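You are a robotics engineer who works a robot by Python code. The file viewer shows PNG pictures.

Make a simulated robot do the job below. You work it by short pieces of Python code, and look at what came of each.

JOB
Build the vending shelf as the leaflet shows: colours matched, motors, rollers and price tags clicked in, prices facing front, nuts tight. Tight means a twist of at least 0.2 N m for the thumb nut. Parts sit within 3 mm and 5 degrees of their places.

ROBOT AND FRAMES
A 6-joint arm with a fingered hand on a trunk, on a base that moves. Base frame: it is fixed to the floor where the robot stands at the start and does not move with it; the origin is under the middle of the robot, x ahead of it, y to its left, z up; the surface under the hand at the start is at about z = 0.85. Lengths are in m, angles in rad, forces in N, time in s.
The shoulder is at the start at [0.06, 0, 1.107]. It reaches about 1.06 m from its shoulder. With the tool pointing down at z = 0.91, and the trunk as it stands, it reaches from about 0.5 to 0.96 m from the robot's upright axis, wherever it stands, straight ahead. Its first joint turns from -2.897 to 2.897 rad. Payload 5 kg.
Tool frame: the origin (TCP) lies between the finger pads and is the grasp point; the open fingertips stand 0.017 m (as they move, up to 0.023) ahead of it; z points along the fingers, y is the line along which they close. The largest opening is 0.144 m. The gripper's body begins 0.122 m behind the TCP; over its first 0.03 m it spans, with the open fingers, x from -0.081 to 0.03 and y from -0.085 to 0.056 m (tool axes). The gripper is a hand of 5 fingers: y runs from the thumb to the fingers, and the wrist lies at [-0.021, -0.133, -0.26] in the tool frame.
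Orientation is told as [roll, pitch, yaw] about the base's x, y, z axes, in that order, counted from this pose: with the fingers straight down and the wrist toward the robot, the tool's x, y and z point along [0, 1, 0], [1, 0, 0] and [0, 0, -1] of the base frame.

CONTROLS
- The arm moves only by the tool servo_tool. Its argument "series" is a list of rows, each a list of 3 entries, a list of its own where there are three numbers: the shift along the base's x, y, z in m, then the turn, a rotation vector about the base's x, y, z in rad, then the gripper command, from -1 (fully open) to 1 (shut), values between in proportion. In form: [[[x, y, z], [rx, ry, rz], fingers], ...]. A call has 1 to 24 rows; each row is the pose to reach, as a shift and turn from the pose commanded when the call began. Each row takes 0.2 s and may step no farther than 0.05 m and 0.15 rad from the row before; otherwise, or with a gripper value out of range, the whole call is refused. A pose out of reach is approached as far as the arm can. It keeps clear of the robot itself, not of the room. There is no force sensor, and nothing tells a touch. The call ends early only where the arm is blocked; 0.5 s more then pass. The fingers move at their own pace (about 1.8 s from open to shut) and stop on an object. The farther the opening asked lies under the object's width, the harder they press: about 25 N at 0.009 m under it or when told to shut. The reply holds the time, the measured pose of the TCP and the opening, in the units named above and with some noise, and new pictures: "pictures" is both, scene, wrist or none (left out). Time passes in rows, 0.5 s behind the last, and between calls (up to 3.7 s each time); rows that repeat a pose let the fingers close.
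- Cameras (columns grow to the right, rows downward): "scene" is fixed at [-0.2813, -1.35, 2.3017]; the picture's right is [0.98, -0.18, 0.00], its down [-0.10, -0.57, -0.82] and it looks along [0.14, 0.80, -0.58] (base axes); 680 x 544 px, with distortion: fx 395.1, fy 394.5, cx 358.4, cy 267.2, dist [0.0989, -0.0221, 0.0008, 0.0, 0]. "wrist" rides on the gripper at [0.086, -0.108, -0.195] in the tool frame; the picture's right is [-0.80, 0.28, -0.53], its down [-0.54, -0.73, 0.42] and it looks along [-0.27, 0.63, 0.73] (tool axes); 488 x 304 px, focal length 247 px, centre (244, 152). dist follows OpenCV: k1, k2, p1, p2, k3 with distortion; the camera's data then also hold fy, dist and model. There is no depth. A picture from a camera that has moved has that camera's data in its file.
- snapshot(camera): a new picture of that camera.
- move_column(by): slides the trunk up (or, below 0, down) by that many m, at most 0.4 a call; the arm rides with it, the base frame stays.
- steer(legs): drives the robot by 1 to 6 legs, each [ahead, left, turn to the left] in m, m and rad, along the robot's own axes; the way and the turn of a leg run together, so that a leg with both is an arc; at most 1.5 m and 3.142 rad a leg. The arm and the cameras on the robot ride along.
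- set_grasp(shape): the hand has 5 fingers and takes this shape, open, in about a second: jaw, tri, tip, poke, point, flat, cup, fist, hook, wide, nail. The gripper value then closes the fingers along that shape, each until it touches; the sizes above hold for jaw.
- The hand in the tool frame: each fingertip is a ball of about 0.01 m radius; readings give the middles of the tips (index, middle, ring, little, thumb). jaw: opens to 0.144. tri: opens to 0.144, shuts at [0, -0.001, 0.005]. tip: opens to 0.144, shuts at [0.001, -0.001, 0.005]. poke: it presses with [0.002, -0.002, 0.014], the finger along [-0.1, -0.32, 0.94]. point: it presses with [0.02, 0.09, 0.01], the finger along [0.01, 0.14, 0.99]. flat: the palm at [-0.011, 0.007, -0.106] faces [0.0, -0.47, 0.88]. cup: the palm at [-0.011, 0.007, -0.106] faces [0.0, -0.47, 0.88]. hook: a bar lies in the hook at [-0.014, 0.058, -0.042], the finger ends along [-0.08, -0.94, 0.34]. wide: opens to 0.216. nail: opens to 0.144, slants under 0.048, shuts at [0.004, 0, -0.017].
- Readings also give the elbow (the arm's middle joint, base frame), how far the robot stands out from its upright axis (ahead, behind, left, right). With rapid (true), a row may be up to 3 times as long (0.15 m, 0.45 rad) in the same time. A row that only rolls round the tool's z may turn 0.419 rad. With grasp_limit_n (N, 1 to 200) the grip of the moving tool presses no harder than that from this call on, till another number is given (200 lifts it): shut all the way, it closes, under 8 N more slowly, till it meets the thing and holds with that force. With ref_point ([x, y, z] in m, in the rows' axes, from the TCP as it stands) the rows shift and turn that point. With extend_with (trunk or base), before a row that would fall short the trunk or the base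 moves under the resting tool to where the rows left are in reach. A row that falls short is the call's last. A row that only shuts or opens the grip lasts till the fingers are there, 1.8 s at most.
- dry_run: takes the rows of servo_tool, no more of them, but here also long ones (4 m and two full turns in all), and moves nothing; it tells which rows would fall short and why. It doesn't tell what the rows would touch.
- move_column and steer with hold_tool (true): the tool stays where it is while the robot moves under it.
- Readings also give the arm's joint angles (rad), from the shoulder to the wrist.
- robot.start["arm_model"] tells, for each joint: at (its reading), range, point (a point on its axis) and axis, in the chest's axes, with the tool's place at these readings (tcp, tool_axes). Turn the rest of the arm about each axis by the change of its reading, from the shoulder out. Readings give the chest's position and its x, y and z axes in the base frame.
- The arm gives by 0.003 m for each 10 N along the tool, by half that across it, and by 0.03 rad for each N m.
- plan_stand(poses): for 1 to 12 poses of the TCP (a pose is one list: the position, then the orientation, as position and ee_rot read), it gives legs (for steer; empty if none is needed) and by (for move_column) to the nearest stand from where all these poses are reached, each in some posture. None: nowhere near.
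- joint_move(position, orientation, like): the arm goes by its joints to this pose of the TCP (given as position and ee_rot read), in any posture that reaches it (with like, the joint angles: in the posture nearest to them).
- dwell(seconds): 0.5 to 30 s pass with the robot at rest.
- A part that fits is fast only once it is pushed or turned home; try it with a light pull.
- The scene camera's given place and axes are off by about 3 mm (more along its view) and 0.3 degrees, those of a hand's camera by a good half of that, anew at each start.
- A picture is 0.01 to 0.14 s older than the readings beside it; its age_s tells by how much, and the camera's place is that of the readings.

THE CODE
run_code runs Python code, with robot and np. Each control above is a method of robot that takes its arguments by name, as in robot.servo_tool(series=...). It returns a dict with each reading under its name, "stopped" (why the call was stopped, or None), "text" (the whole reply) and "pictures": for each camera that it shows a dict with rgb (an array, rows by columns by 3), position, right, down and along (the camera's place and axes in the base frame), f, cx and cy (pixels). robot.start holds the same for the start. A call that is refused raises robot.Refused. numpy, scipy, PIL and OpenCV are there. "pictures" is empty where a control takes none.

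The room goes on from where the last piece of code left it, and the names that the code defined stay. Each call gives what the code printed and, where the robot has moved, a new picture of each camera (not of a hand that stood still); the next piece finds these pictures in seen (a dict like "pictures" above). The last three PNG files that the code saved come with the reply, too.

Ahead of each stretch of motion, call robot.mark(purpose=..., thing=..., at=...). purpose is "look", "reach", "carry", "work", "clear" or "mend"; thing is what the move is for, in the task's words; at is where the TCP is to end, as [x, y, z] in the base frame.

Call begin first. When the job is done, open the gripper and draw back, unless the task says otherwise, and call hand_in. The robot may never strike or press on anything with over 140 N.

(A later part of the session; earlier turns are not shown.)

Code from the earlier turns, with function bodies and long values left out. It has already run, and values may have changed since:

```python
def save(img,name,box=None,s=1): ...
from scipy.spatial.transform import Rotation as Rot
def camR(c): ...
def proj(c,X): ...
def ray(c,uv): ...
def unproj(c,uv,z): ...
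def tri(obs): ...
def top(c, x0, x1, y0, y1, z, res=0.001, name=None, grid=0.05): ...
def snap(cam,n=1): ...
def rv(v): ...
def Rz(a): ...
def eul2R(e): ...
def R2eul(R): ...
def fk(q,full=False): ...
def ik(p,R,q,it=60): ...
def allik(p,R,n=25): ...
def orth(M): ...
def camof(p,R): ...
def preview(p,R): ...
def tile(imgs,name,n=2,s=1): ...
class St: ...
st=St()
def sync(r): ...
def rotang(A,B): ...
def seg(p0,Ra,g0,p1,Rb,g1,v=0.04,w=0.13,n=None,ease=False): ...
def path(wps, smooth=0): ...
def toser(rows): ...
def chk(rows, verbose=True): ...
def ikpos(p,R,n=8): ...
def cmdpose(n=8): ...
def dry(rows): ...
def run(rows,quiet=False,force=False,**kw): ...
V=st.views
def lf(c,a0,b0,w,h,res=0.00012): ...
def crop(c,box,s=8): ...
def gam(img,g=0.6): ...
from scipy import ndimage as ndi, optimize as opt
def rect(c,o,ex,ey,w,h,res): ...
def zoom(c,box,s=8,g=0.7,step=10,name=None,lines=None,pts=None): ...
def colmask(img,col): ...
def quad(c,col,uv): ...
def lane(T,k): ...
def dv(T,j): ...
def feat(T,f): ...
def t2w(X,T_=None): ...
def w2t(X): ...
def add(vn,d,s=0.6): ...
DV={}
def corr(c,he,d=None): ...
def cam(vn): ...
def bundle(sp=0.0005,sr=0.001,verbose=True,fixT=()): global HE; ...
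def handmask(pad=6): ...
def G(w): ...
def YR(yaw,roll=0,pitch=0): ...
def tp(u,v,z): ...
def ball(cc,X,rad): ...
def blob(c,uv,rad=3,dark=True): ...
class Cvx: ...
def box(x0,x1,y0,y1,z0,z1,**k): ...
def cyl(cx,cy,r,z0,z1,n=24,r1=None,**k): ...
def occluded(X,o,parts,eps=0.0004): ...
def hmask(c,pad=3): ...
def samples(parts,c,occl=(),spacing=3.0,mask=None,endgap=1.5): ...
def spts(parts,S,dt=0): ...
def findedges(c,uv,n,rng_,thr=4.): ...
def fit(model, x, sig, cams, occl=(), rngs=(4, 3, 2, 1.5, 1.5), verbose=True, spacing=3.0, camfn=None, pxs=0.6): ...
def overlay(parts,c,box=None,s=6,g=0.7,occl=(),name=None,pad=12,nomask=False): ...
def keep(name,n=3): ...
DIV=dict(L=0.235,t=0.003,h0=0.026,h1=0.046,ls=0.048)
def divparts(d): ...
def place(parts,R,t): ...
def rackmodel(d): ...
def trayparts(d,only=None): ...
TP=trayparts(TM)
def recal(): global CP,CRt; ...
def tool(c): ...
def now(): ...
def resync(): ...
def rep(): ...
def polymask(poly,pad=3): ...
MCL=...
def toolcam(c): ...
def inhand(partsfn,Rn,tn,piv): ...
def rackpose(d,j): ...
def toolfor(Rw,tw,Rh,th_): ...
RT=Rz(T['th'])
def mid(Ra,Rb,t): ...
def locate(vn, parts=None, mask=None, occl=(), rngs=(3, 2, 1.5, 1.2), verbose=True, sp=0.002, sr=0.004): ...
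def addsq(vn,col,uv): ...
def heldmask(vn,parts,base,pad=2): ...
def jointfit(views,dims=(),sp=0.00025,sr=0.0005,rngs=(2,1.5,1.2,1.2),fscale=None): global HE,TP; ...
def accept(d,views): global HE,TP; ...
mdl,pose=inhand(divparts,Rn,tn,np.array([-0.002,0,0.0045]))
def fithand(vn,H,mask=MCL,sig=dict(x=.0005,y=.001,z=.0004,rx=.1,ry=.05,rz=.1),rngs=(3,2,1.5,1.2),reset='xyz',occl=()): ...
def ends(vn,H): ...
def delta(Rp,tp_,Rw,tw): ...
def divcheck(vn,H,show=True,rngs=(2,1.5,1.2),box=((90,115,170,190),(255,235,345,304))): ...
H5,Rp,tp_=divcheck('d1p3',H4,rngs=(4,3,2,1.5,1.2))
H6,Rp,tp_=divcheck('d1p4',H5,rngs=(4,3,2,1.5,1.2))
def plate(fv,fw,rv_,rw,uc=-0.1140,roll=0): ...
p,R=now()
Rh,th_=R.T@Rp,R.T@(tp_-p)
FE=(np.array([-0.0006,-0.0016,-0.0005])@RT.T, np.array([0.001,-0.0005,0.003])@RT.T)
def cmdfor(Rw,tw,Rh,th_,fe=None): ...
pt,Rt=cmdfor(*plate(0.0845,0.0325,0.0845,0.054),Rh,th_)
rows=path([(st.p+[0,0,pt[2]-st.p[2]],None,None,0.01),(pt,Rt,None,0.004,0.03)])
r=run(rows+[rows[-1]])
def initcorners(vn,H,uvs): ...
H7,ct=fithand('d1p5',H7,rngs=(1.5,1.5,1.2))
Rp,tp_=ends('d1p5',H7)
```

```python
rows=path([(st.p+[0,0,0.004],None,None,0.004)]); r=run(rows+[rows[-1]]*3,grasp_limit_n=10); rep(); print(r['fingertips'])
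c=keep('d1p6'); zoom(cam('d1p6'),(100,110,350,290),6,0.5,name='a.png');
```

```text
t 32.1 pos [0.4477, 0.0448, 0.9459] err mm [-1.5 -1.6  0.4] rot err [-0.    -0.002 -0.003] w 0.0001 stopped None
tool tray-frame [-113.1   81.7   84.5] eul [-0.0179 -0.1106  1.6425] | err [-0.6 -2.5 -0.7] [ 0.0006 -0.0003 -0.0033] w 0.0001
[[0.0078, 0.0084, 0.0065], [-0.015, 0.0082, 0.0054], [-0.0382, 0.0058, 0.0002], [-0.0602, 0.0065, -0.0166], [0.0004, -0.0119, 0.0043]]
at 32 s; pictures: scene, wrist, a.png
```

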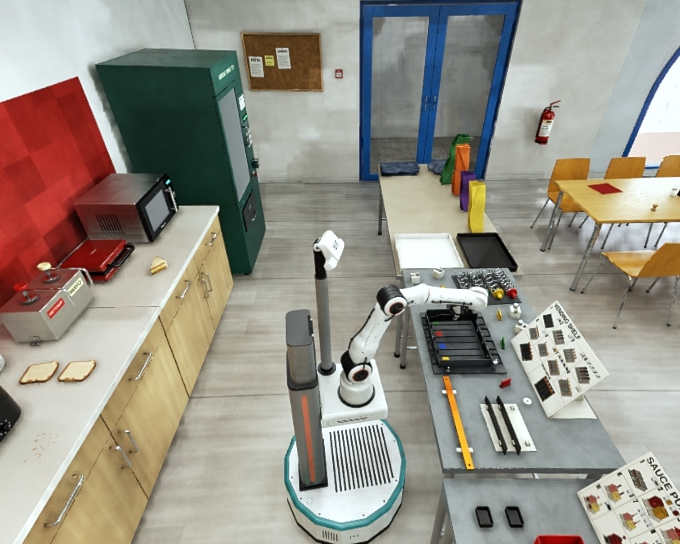

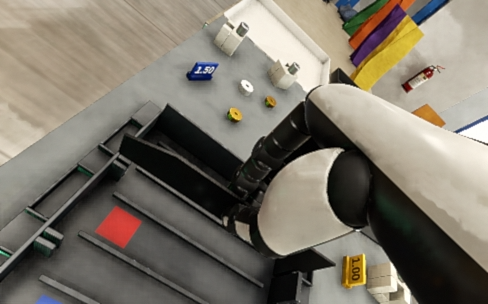

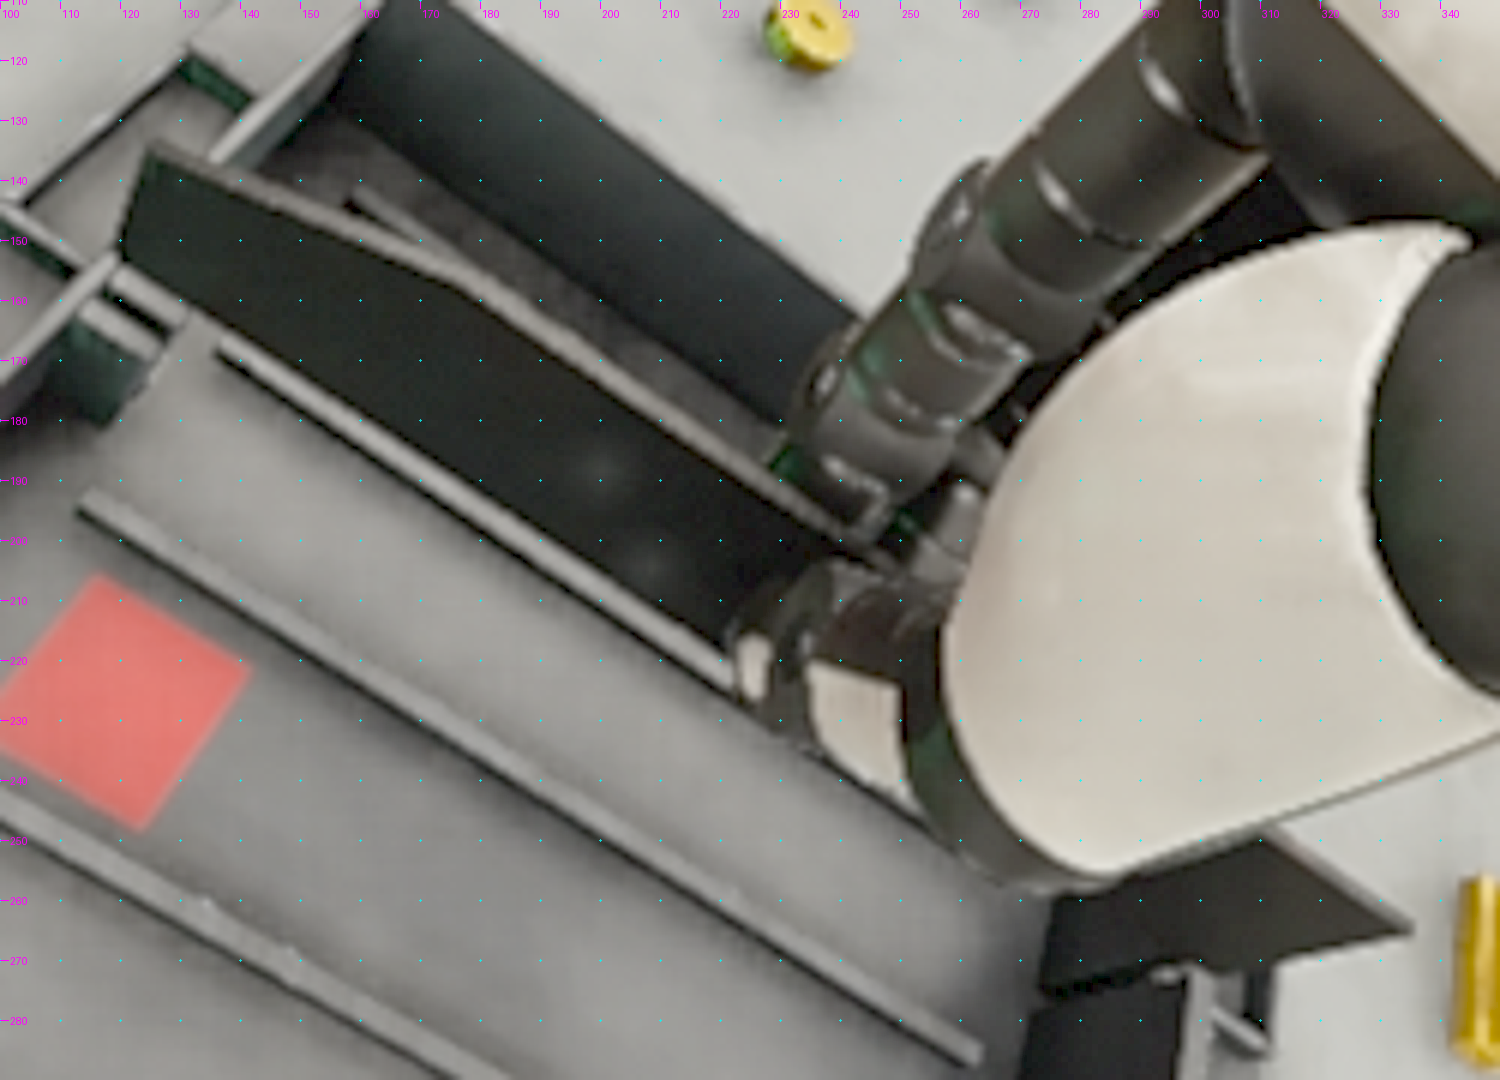

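```python
H8=initcorners('d1p6',H6,[(124.3,135.5),(119.7,152),(335.5,265.3),(303,273)])
H8,ct=fithand('d1p6',H8,rngs=(1.5,1.5,1.2)); 
Rp,tp_=ends('d1p6',H8); DV['d1p6']=locate('d1p6',mask=heldmask('d1p6',place(divparts(DIV),Rp,tp_),MCL),rngs=(2,1.5,1.2),sp=0.0004,sr=0.0007)
Rp,tp_=ends('d1p6',H8)
overlay(mdl(H8),ct,(100,110,350,290),6,0.5,name='a.png',nomask=True)
```

```text
[ 0.0002 -0.0001 -0.0004  0.0458 -0.0558  0.0845]
n [144] med res 0.14 x=0.2(0.4) y=0.0(0.2) z=-0.3(0.3) rx=80.7(3.8) ry=-44.9(5.9) rz=82.7(3.5)
front [-232.9   84.3   40.7] rear [ 1.3 80.5 52.9] rot [-0.0055 -0.0519 -0.0163]
n [1088] med res 0.17 a=0.4(0.2) b=1.1(0.1) c=0.2(0.1) d=1.0(0.6) e=-0.3(0.5) f=0.5(0.3)
front [-232.7   85.6   41.1] rear [ 1.6 81.9 53.3] rot [-0.0045 -0.052  -0.0159]
at 32 s; pictures: a.png
```

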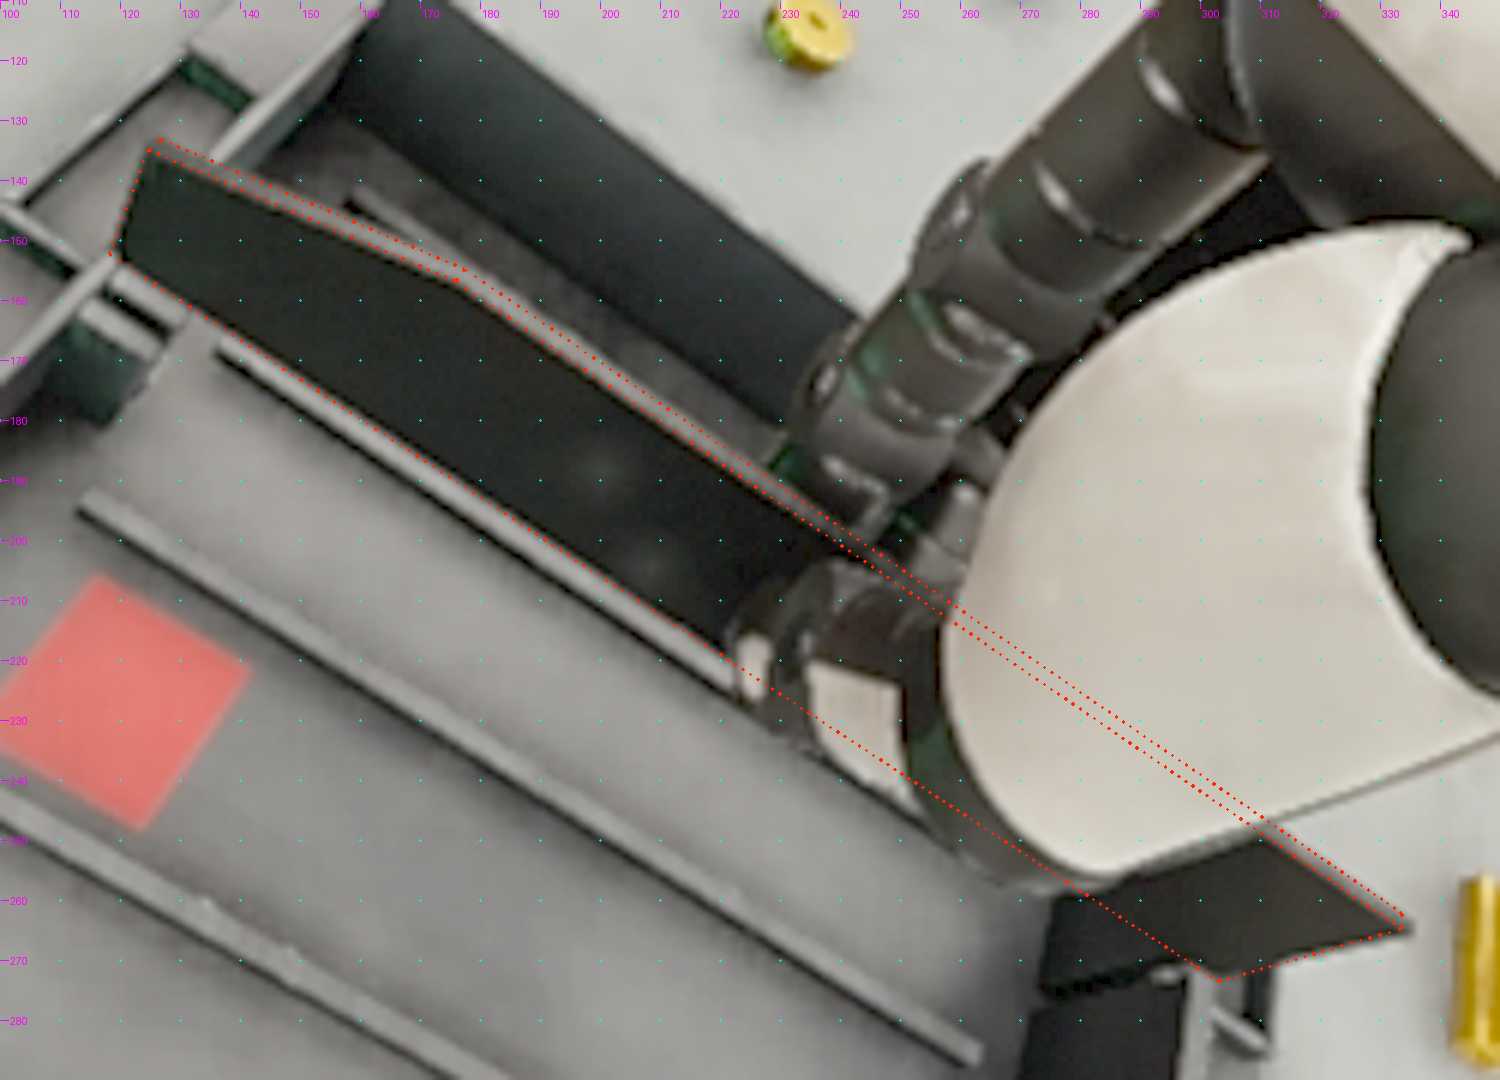

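```python
pt,Rt=delta(Rp,tp_,*plate(0.0846,0.040,0.0845,0.0512,uc=-0.1145))
rows=path([(pt,Rt,None,0.004,0.03)]); r=run(rows+[rows[-1]]); rep(); print(r['fingertips'])
H9,Rp,tp_=divcheck('d1p7',H8,rngs=(2.5,2,1.5,1.2))
```

```text
t 32.7 pos [0.4498, 0.0462, 0.9444] err mm [-0.7 -0.7  0.5] rot err [ 0.004 -0.006 -0.002] w 0.0002 stopped None
tool tray-frame [-111.2   83.2   83.6] eul [-0.019  -0.1171  1.661 ] | err [ 0.  -1.7  0. ] [ 0.0031 -0.005  -0.0005] w 0.0002
[[0.0078, 0.0084, 0.0065], [-0.0152, 0.008, 0.0056], [-0.0382, 0.0058, 0.0002], [-0.0602, 0.0065, -0.0166], [0.0004, -0.0119, 0.0043]]
n [138] med res 0.14 x=0.3(0.4) y=-0.2(0.2) z=-0.2(0.3) rx=76.1(4.0) ry=-47.6(6.1) rz=77.0(3.6)
front [-231.    83.    39.4] rear [ 3.2 84.7 52.4] rot [ 0.0061 -0.0554  0.0074]
n [1096] med res 0.17 a=-0.3(0.2) b=0.8(0.1) c=-0.3(0.1) d=0.9(0.6) e=0.5(0.5) f=0.1(0.3)
front [-231.5   84.    39.2] rear [ 2.7 85.7 52. ] rot [ 0.007  -0.0548  0.0075]
at 33 s; pictures: scene, wrist, a.png
```

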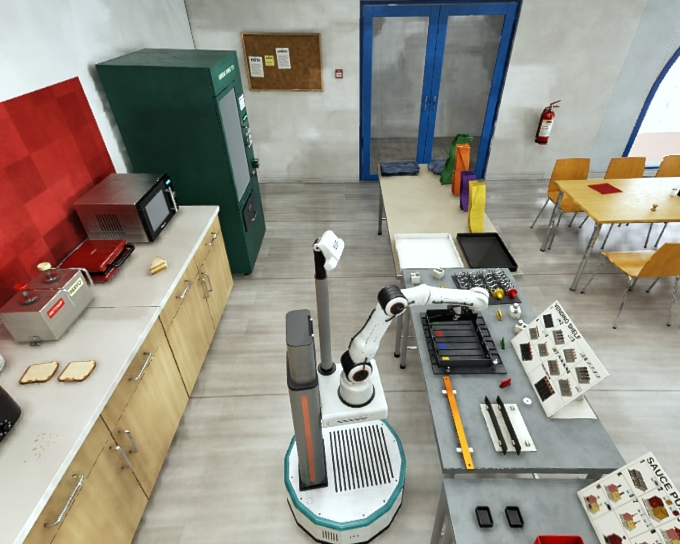

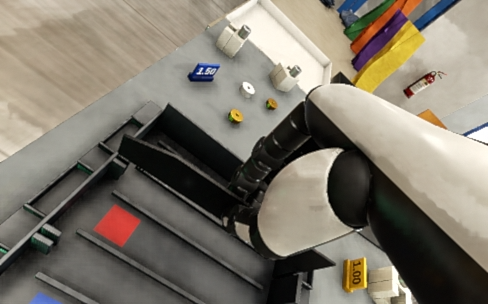

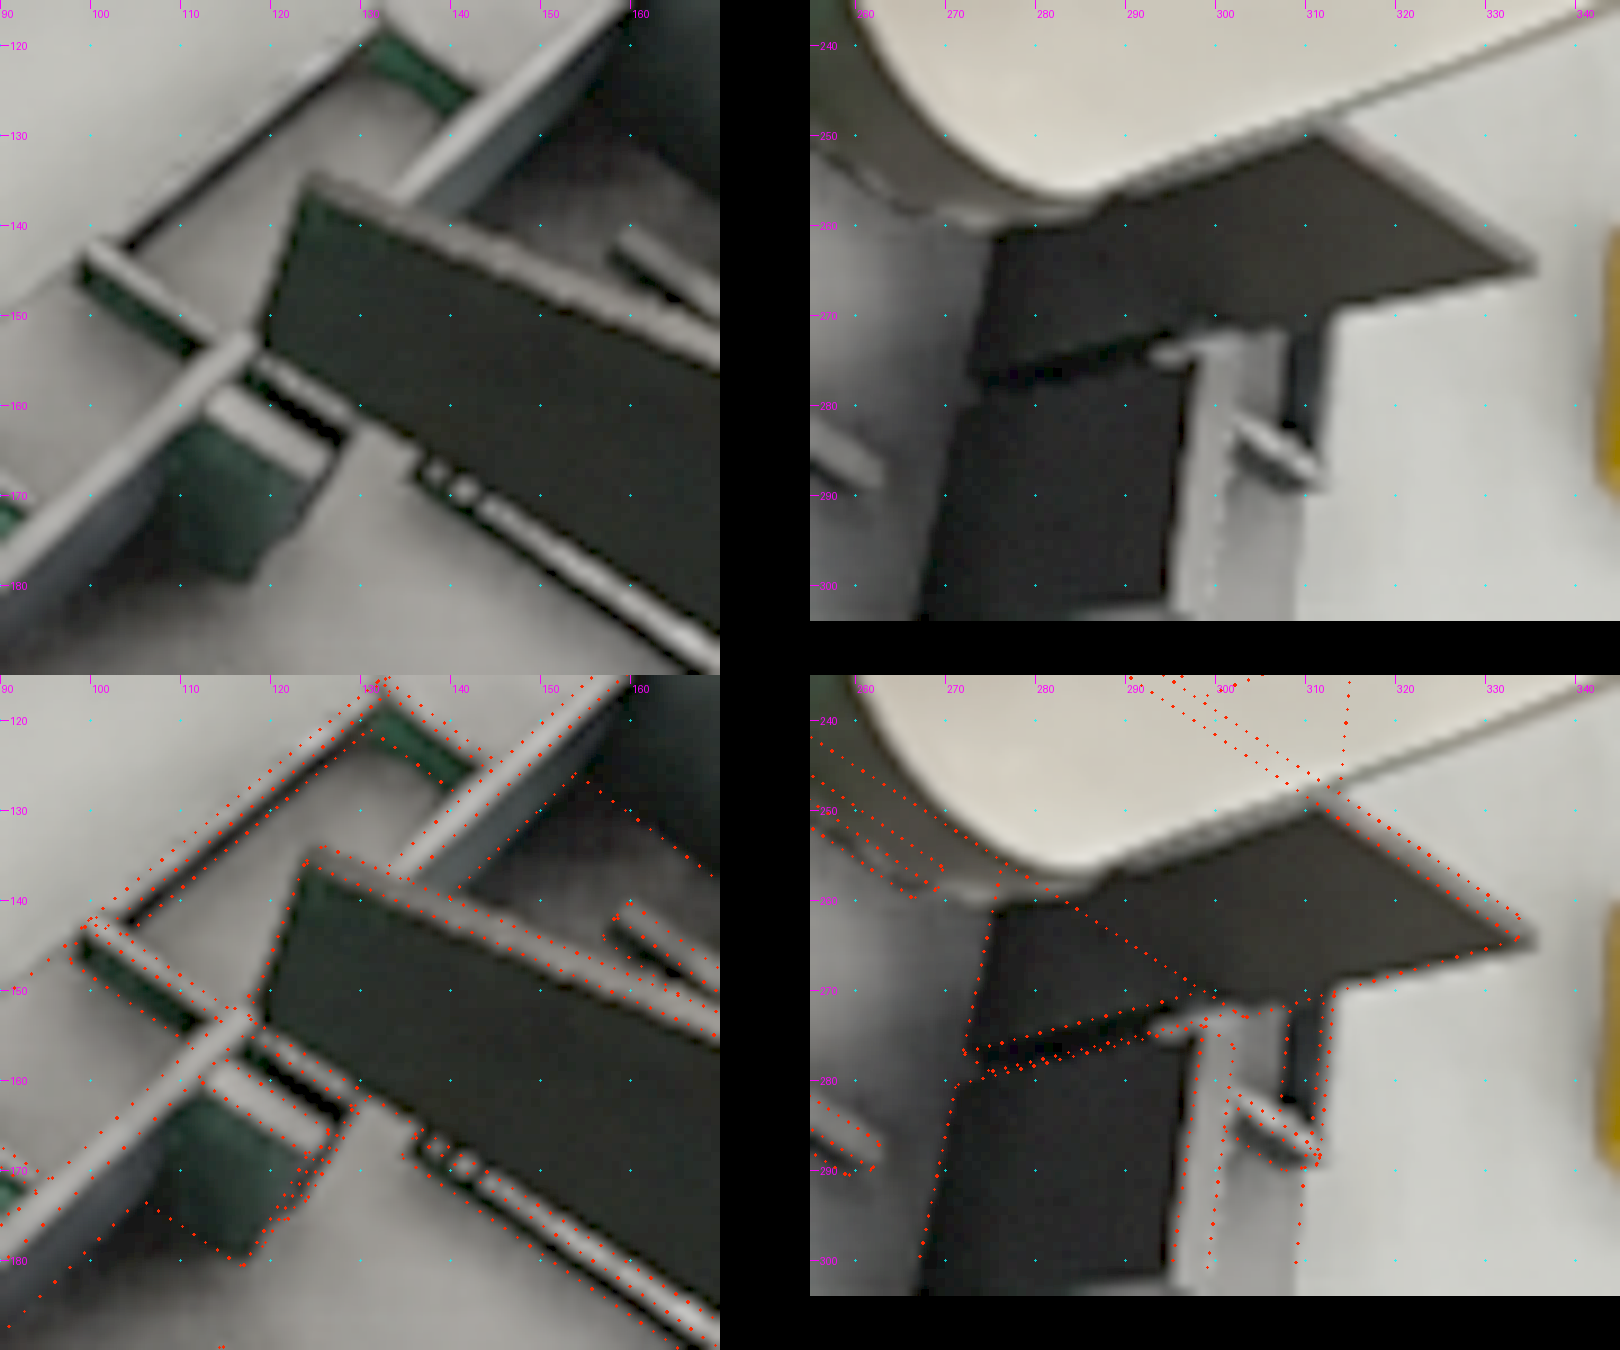

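```python
robot.mark(purpose="carry",thing="divider 1",at=tp(-0.114,0.085,0.894).tolist())
pt,Rt=delta(Rp,tp_,*plate(0.0846,0.0392,0.0846,0.052,uc=-0.1144))
rows=path([(pt,Rt,None,0.004,0.03),(pt-[0,0,0.007],None,None,0.0025)]); r=run(rows); rep(); print(r['fingertips'])
H10,Rp,tp_=divcheck('d1p8',H9,rngs=(3,2,1.5,1.2))
```

```text
t 33.9 pos [0.4489, 0.046, 0.9364] err mm [-1.6 -0.9 -0.5] rot err [ 0.005 -0.002 -0.   ] w 0.0008 stopped None
tool tray-frame [-111.8   83.2   75.3] eul [-0.0144 -0.1106  1.6523] | err [-0.5 -1.7 -1.3] [ 0.0029 -0.0014 -0.001 ] w 0.0008
[[0.0091, 0.0077, 0.0066], [-0.0149, 0.0083, 0.0051], [-0.0387, 0.0052, -0.0002], [-0.0602, 0.0065, -0.0166], [0.0004, -0.0119, 0.0043]]
n [142] med res 0.41 x=0.2(0.4) y=-0.4(0.2) z=0.0(0.3) rx=158.9(5.1) ry=-36.2(6.2) rz=88.3(4.0)
front [-231.9   82.    32.4] rear [ 2.4 79.7 42.5] rot [-0.084  -0.0425 -0.0118]
n [1055] med res 0.19 a=0.3(0.1) b=1.2(0.1) c=-0.0(0.1) d=1.1(0.6) e=-0.1(0.5) f=1.1(0.3)
front [-231.9   83.4   32.5] rear [ 2.4 81.3 42.6] rot [-0.0829 -0.0425 -0.0107]
at 34 s; pictures: scene, wrist, a.png
```

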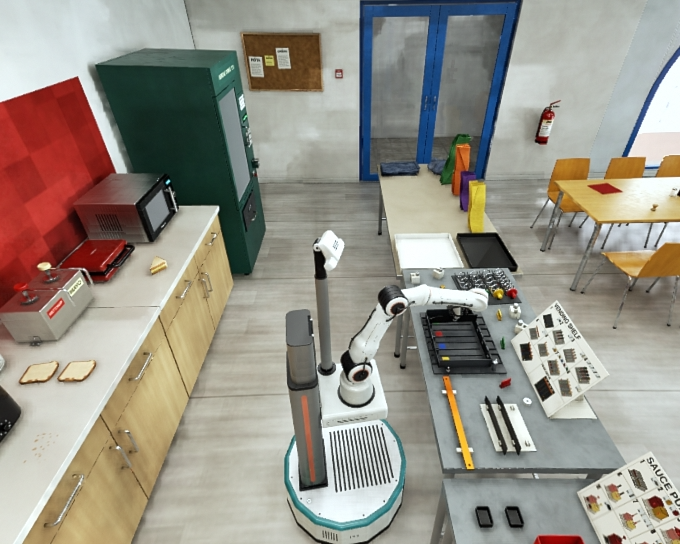

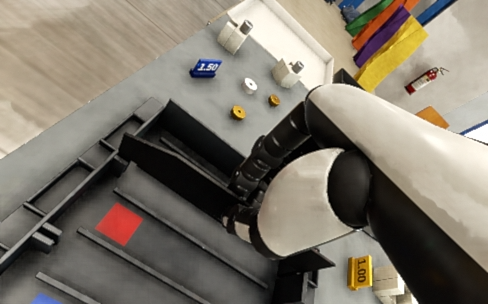

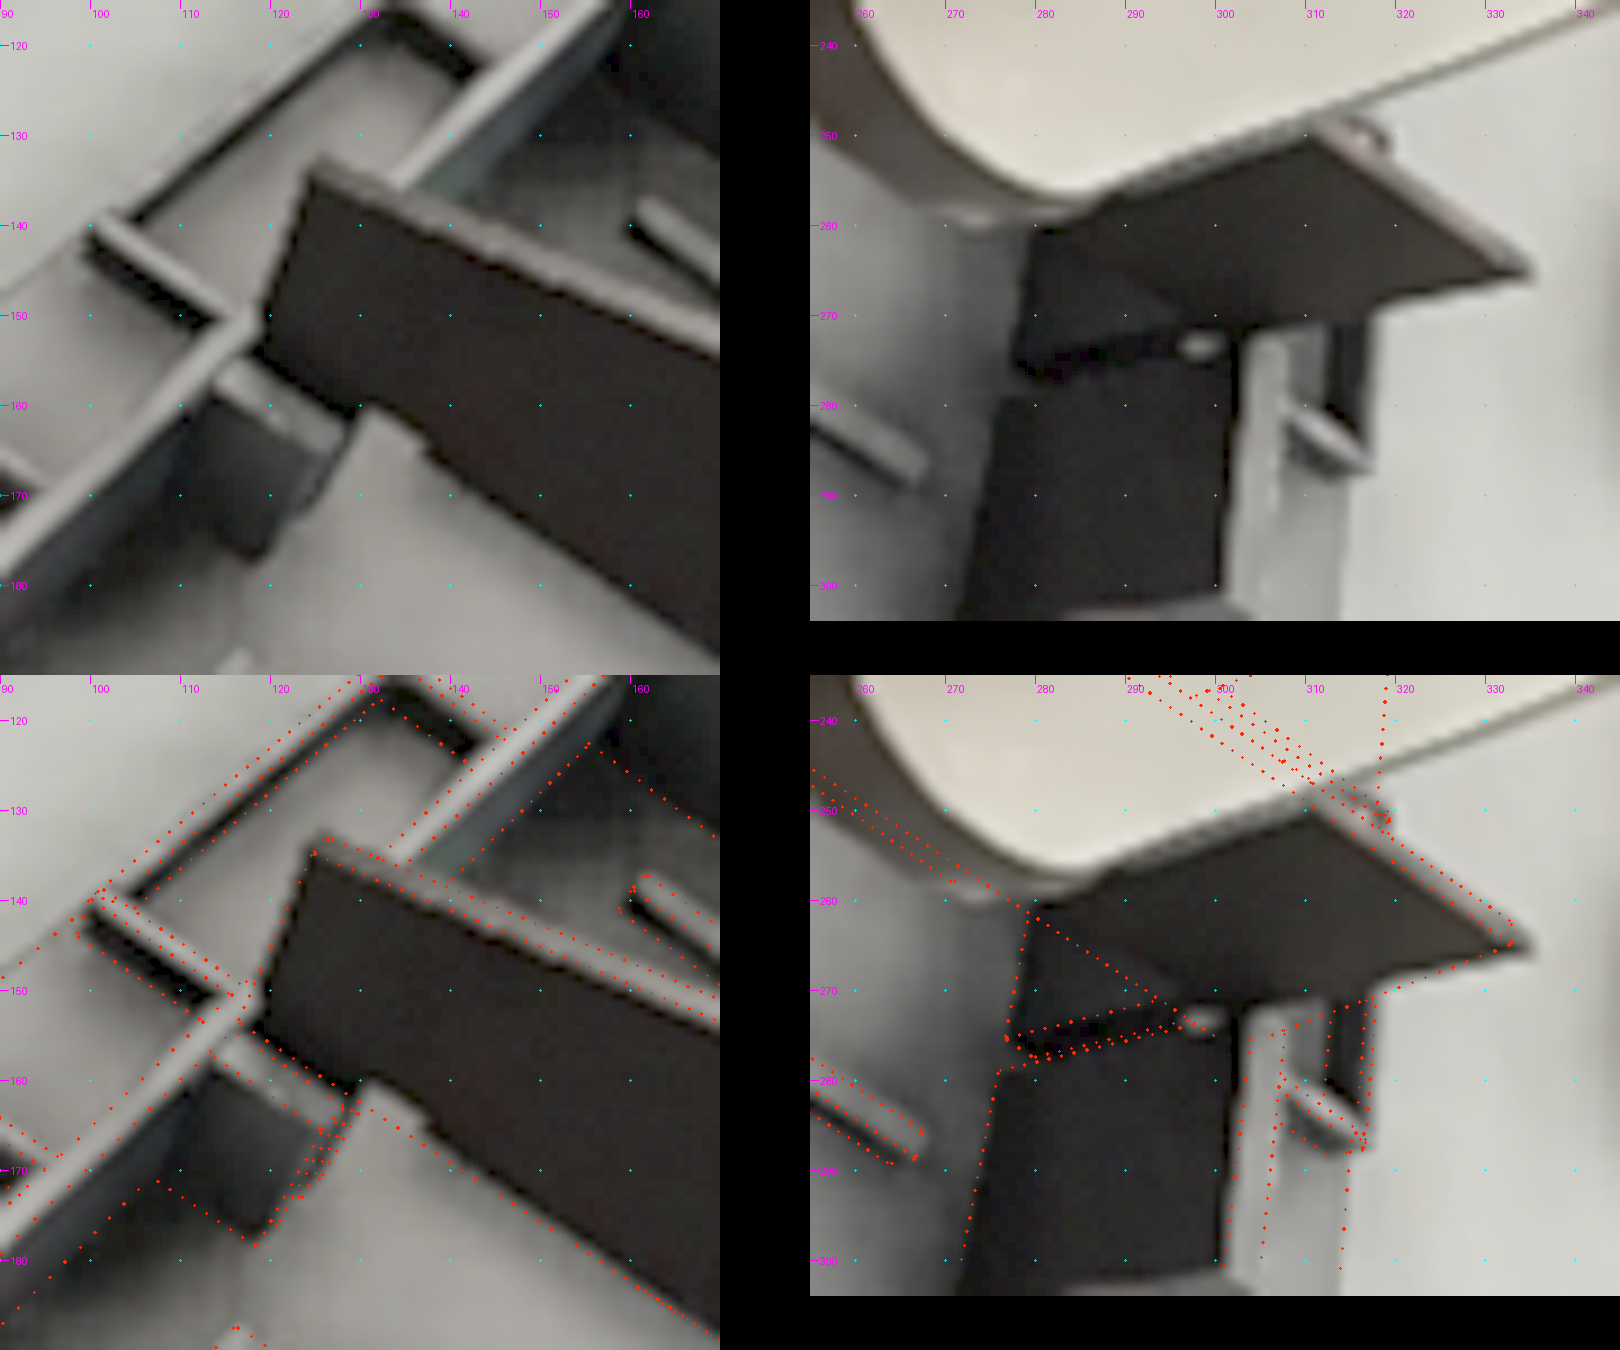

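```python
H10=initcorners('d1p8',H9,[(124.2,134.7),(118.7,152),(335.3,266),None]); H10['rx']=0.077
H10,ct=fithand('d1p8',H10,rngs=(1.2,1,1),sig=dict(x=.0005,y=.001,z=.0004,rx=.004,ry=.02,rz=.02)); Rp,tp_=ends('d1p8',H10)
b_=((90,115,170,190),(255,235,345,304)); tile([overlay(TP+place(divparts(DIV),Rp,tp_),cam('d1p8'),b,9,0.4,nomask=True) for b in b_],'a.png',2)
```

```text
[ 0.0009 -0.0004 -0.0009  0.0683 -0.0638  0.0937]
n [129] med res 0.24 x=-0.0(0.4) y=0.2(0.2) z=-0.1(0.3) rx=77.6(3.6) ry=-53.9(6.4) rz=92.5(3.8)
front [-231.2   87.5   30.9] rear [ 3.  83.9 44.2] rot [-0.001  -0.0565 -0.0155]
at 34 s; pictures: a.png
```

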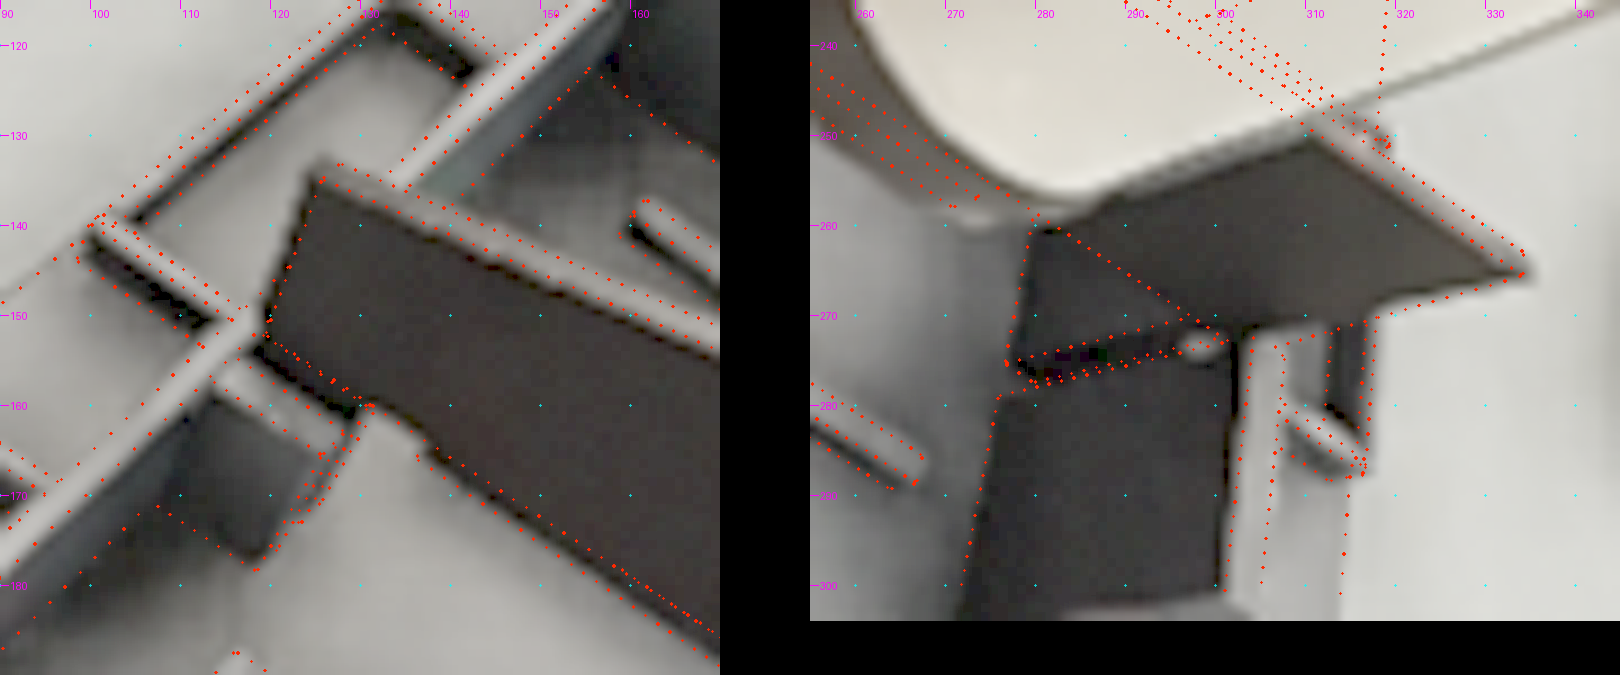

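```python
def sh(du=0,dv_=0,dw=0): return RT@np.array([du,dv_,dw])*0.001
p0=st.p.copy(); R1=Rz(0.012)@st.R
rows=path([(p0+sh(0.3,-1.3,0.5),R1,None),(None,),(p0+sh(0.3,-1.5,-2),None,None),(p0+sh(0.3,-1.7,-4),None,None),(p0+sh(0.3,-1.5,-6),None,None)]); r=run(rows); rep(); print(r['fingertips'])
c=keep('d1p9'); tile([zoom(cam('d1p9'),b,9,0.45) for b in b_],'a.png',2)
```

```text
t 35.4 pos [0.4501, 0.0436, 0.9305] err mm [-0.5 -1.8 -0.4] rot err [ 0.    -0.     0.001] w 0.0001 stopped None
tool tray-frame [-111.9   81.9   69.5] eul [-0.0127 -0.1095  1.6666] | err [-1.  -1.5 -1.1] [0.0017 0.0002 0.0015] w 0.0001
[[0.0077, 0.0078, 0.0056], [-0.0148, 0.0082, 0.0051], [-0.0387, 0.0052, -0.0002], [-0.0602, 0.0065, -0.0166], [0.0004, -0.0119, 0.0043]]
at 35 s; pictures: scene, wrist, a.png
```

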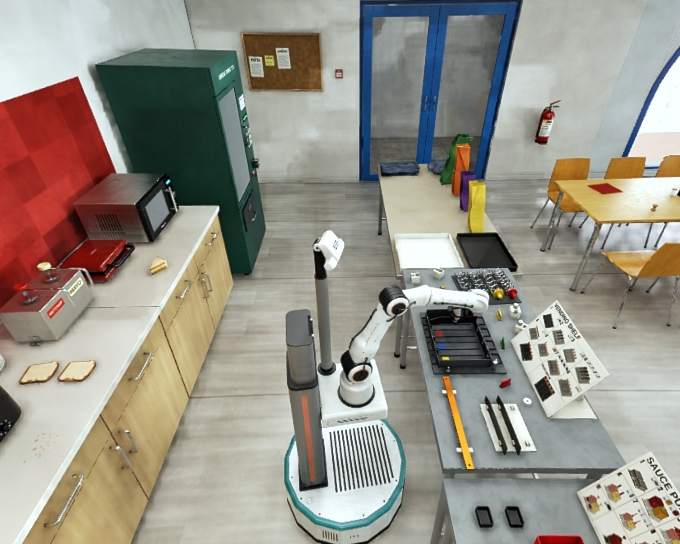

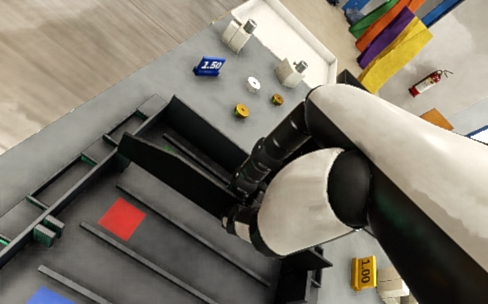

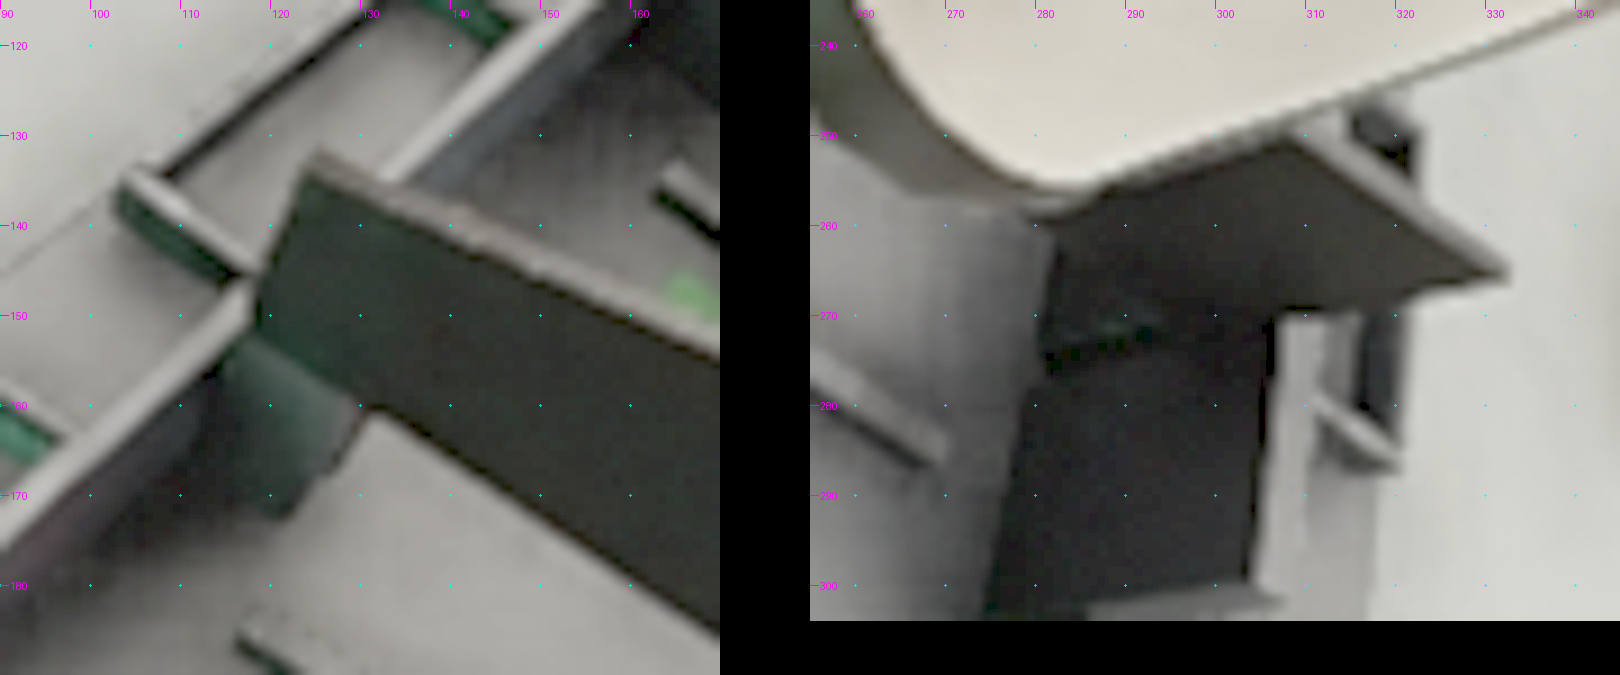

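```python
def divfit(vn,H,uvs=None,show=True):
    if uvs: H=initcorners(vn,H,uvs)
    H=dict(H); H['rx']=st.rx
    H,ct=fithand(vn,H,rngs=(1.2,1,1),sig=dict(x=.0005,y=.001,z=.0004,rx=.006,ry=.02,rz=.02)); Rp,tp_=ends(vn,H)
    DV[vn]=locate(vn,mask=heldmask(vn,place(divparts(DIV),Rp,tp_),MCL),rngs=(2,1.5,1.2),sp=0.0006,sr=0.0008)
    Rp,tp_=ends(vn,H)
    if show: tile([overlay(TP+place(divparts(DIV),Rp,tp_),cam(vn),b,9,0.4,nomask=True) for b in b_],'a.png',2)
    return H,Rp,tp_
st.rx=0.08
H11,Rp,tp_=divfit('d1p9',H10,[(123.5,134),(118,151.5),(332.5,266.3),None])
```

```text
[ 0.0009 -0.0007 -0.0001  0.0614 -0.04    0.0868]
n [138] med res 0.12 x=0.0(0.4) y=-0.7(0.2) z=-0.1(0.4) rx=83.2(3.4) ry=-22.4(6.3) rz=82.1(3.7)
front [-232.5   80.3   28.8] rear [ 2.  82.9 34.6] rot [-0.0101 -0.0247  0.0106]
n [1135] med res 0.17 a=0.9(0.2) b=0.5(0.1) c=0.1(0.2) d=1.1(0.6) e=0.4(0.6) f=0.4(0.3)
front [-231.9   81.2   29.1] rear [ 2.7 83.8 34.7] rot [-0.009  -0.0242  0.011 ]
at 35 s; pictures: a.png
```

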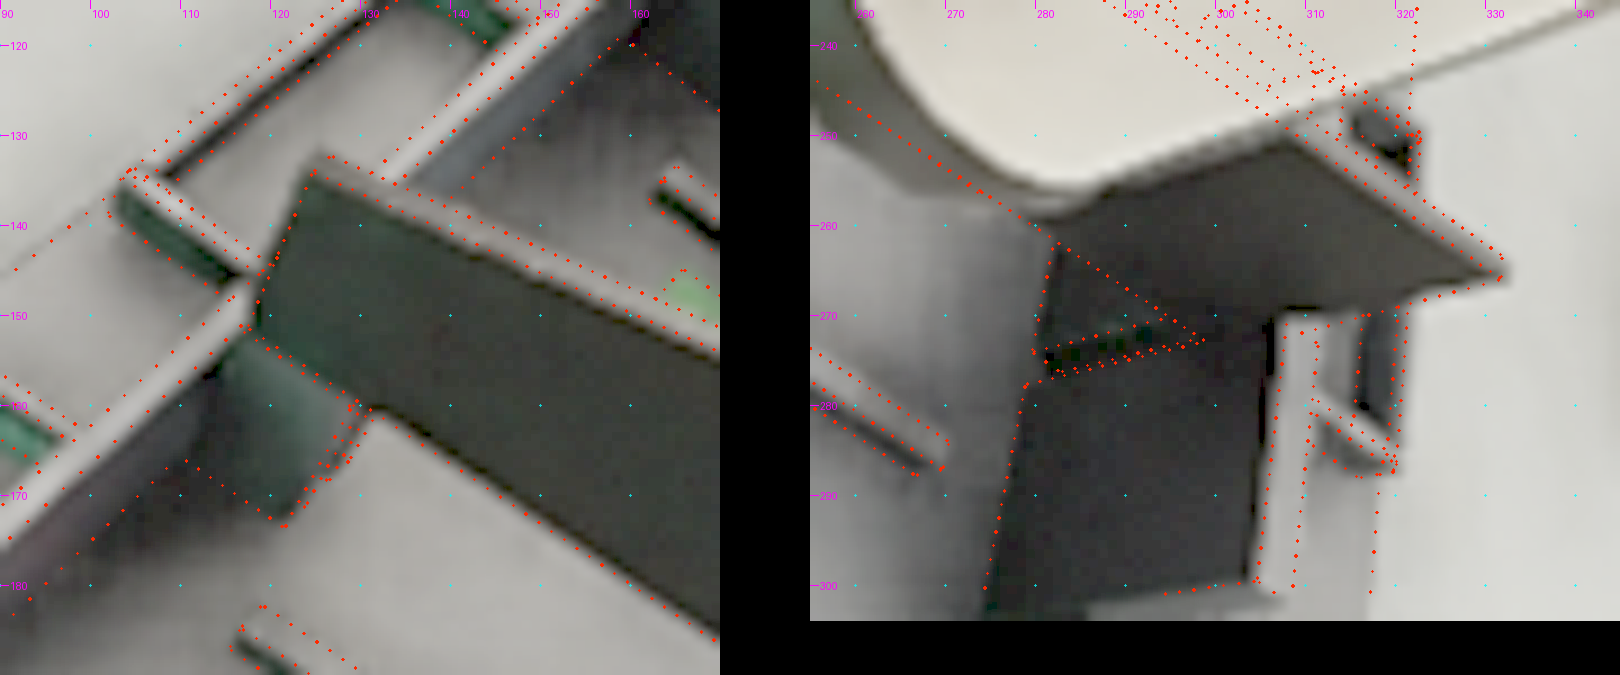

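```python
p0=st.p.copy(); R1=Rz(-0.008)@st.R
rows=path([(p0+sh(0,2.0,-1),R1,None,0.0005)]); r=run(rows); rep(); print(r['fingertips'])
c=keep('d1p10'); H12,Rp,tp_=divfit('d1p10',H11); tile([zoom(cam('d1p10'),b,9,0.45) for b in b_],'b.png',2)
```

```text
t 36.5 pos [0.4492, 0.0467, 0.9305] err mm [-1.7 -0.7  0.6] rot err [-0.001 -0.005  0.   ] w 0.0001 stopped None
tool tray-frame [-110.7   84.    67.6] eul [-0.0171 -0.1059  1.658 ] | err [ 0.2 -1.4 -2. ] [-0.0015 -0.0044  0.0004] w 0.0001
[[0.0077, 0.0078, 0.0056], [-0.0154, 0.0077, 0.0047], [-0.0387, 0.0052, -0.0002], [-0.0602, 0.0065, -0.0166], [0.0004, -0.0119, 0.0043]]
n [137] med res 0.17 x=0.3(0.3) y=-0.9(0.2) z=-0.4(0.3) rx=95.4(3.4) ry=-2.9(5.7) rz=76.0(3.4)
front [-232.1   81.8   29. ] rear [ 2.5 83.9 31.5] rot [-0.0265 -0.0108  0.009 ]
n [1107] med res 0.18 a=-0.1(0.2) b=0.4(0.1) c=1.3(0.2) d=1.2(0.6) e=0.2(0.6) f=0.7(0.3)
front [-232.4   82.4   30.5] rear [ 2.2 84.7 32.9] rot [-0.0253 -0.0105  0.0097]
at 37 s; pictures: scene, wrist, a.png, b.png
```

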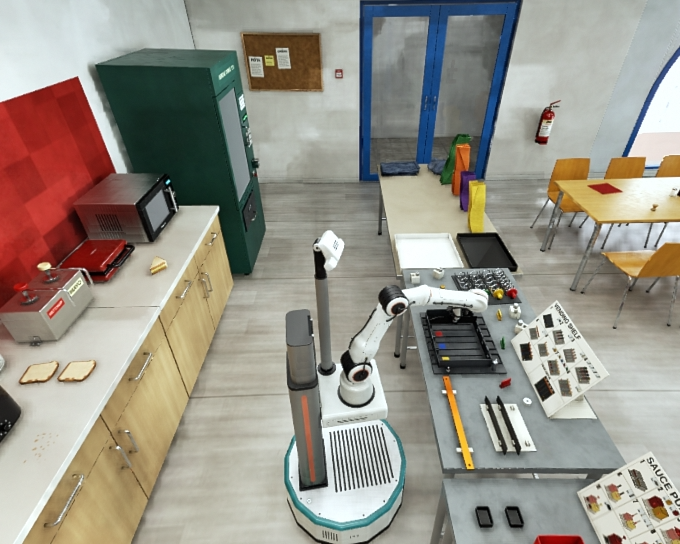

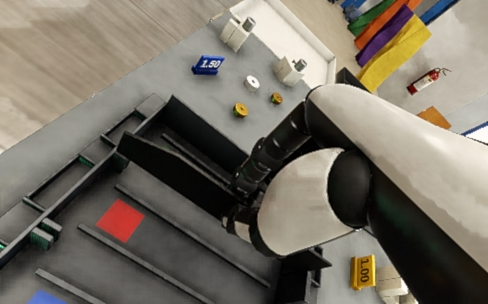

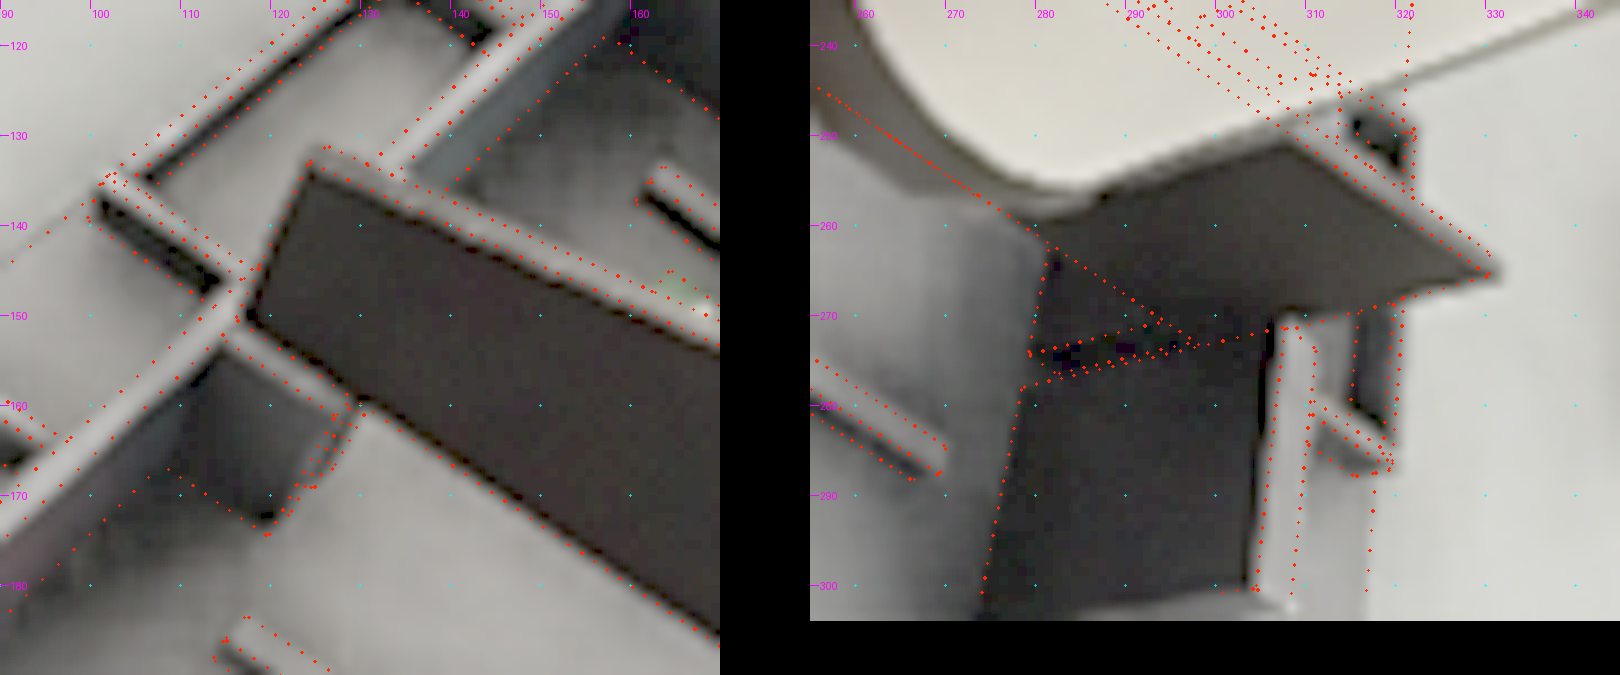

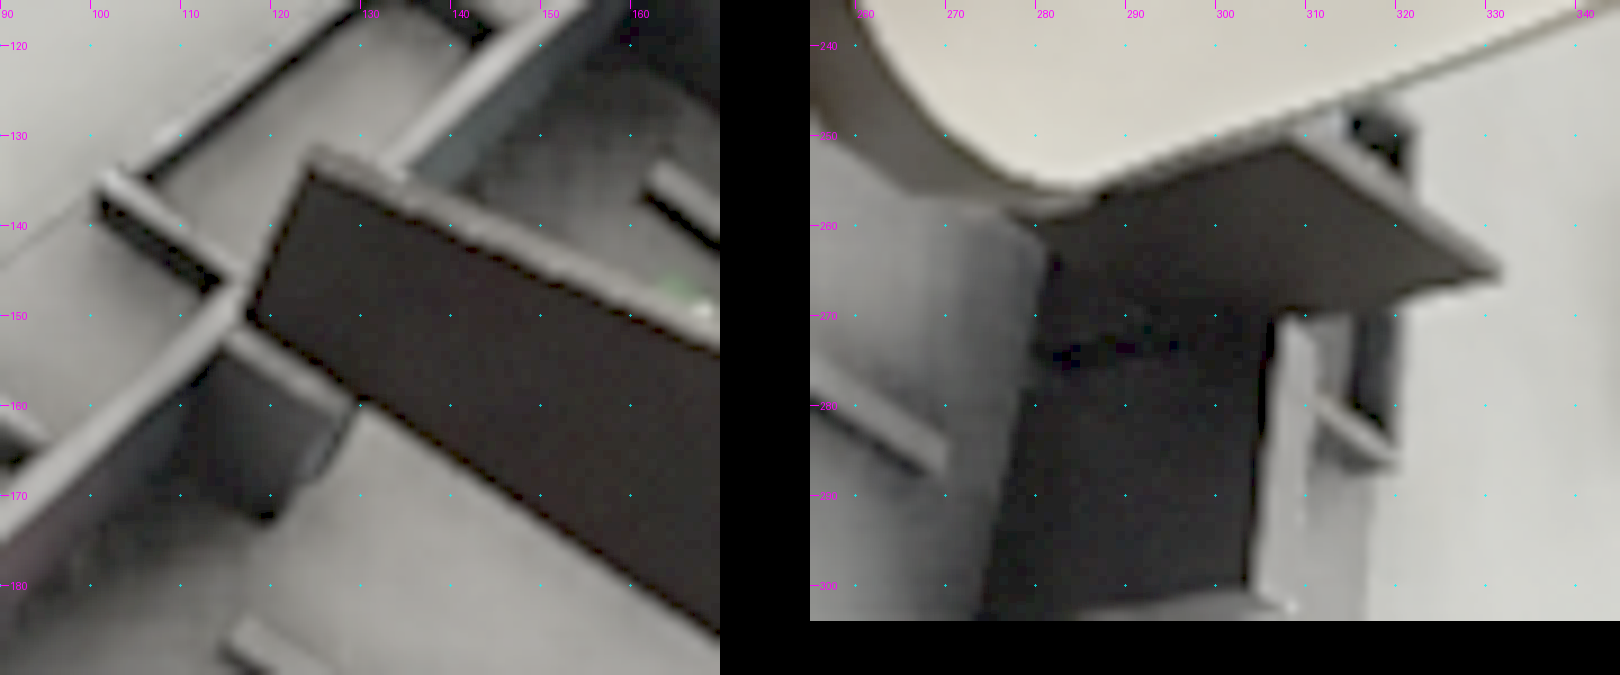

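```python
p0=st.p.copy(); R1=Rz(-0.005)@st.R
rows=path([(p0+sh(0.9,1.3,0),R1,None,0.0006)]); r=run(rows); rep(); print(r['fingertips'])
c=keep('d1p11'); H13,Rp,tp_=divfit('d1p11',H12); tile([zoom(cam('d1p11'),b,9,0.45) for b in b_],'b.png',2)
```

```text
t 37.3 pos [0.4521, 0.0457, 0.9306] err mm [ 0.1 -2.8  0.7] rot err [-0.    -0.004  0.006] w 0.0001 stopped None
tool tray-frame [-110.    85.2   68.2] eul [-0.018  -0.106   1.6596] | err [ 0.  -1.4 -1.4] [-0.0013 -0.0053  0.0069] w 0.0001
[[0.0077, 0.0078, 0.0056], [-0.0154, 0.0077, 0.0047], [-0.0387, 0.0052, -0.0002], [-0.0602, 0.0065, -0.0166], [0.0004, -0.0119, 0.0043]]
n [134] med res 0.34 x=-0.0(0.3) y=-0.6(0.2) z=-0.2(0.3) rx=98.0(4.3) ry=17.7(6.6) rz=70.6(4.2)
front [-231.7   82.3   31.8] rear [ 2.9 86.3 29.8] rot [-0.0298  0.0082  0.0172]
n [1110] med res 0.17 a=0.0(0.2) b=0.5(0.1) c=0.7(0.2) d=1.1(0.7) e=0.6(0.6) f=-0.6(0.3)
front [-231.8   83.1   32.6] rear [ 2.8 86.9 30.5] rot [-0.0288  0.0089  0.0167]
at 37 s; pictures: scene, wrist, a.png, b.png
```

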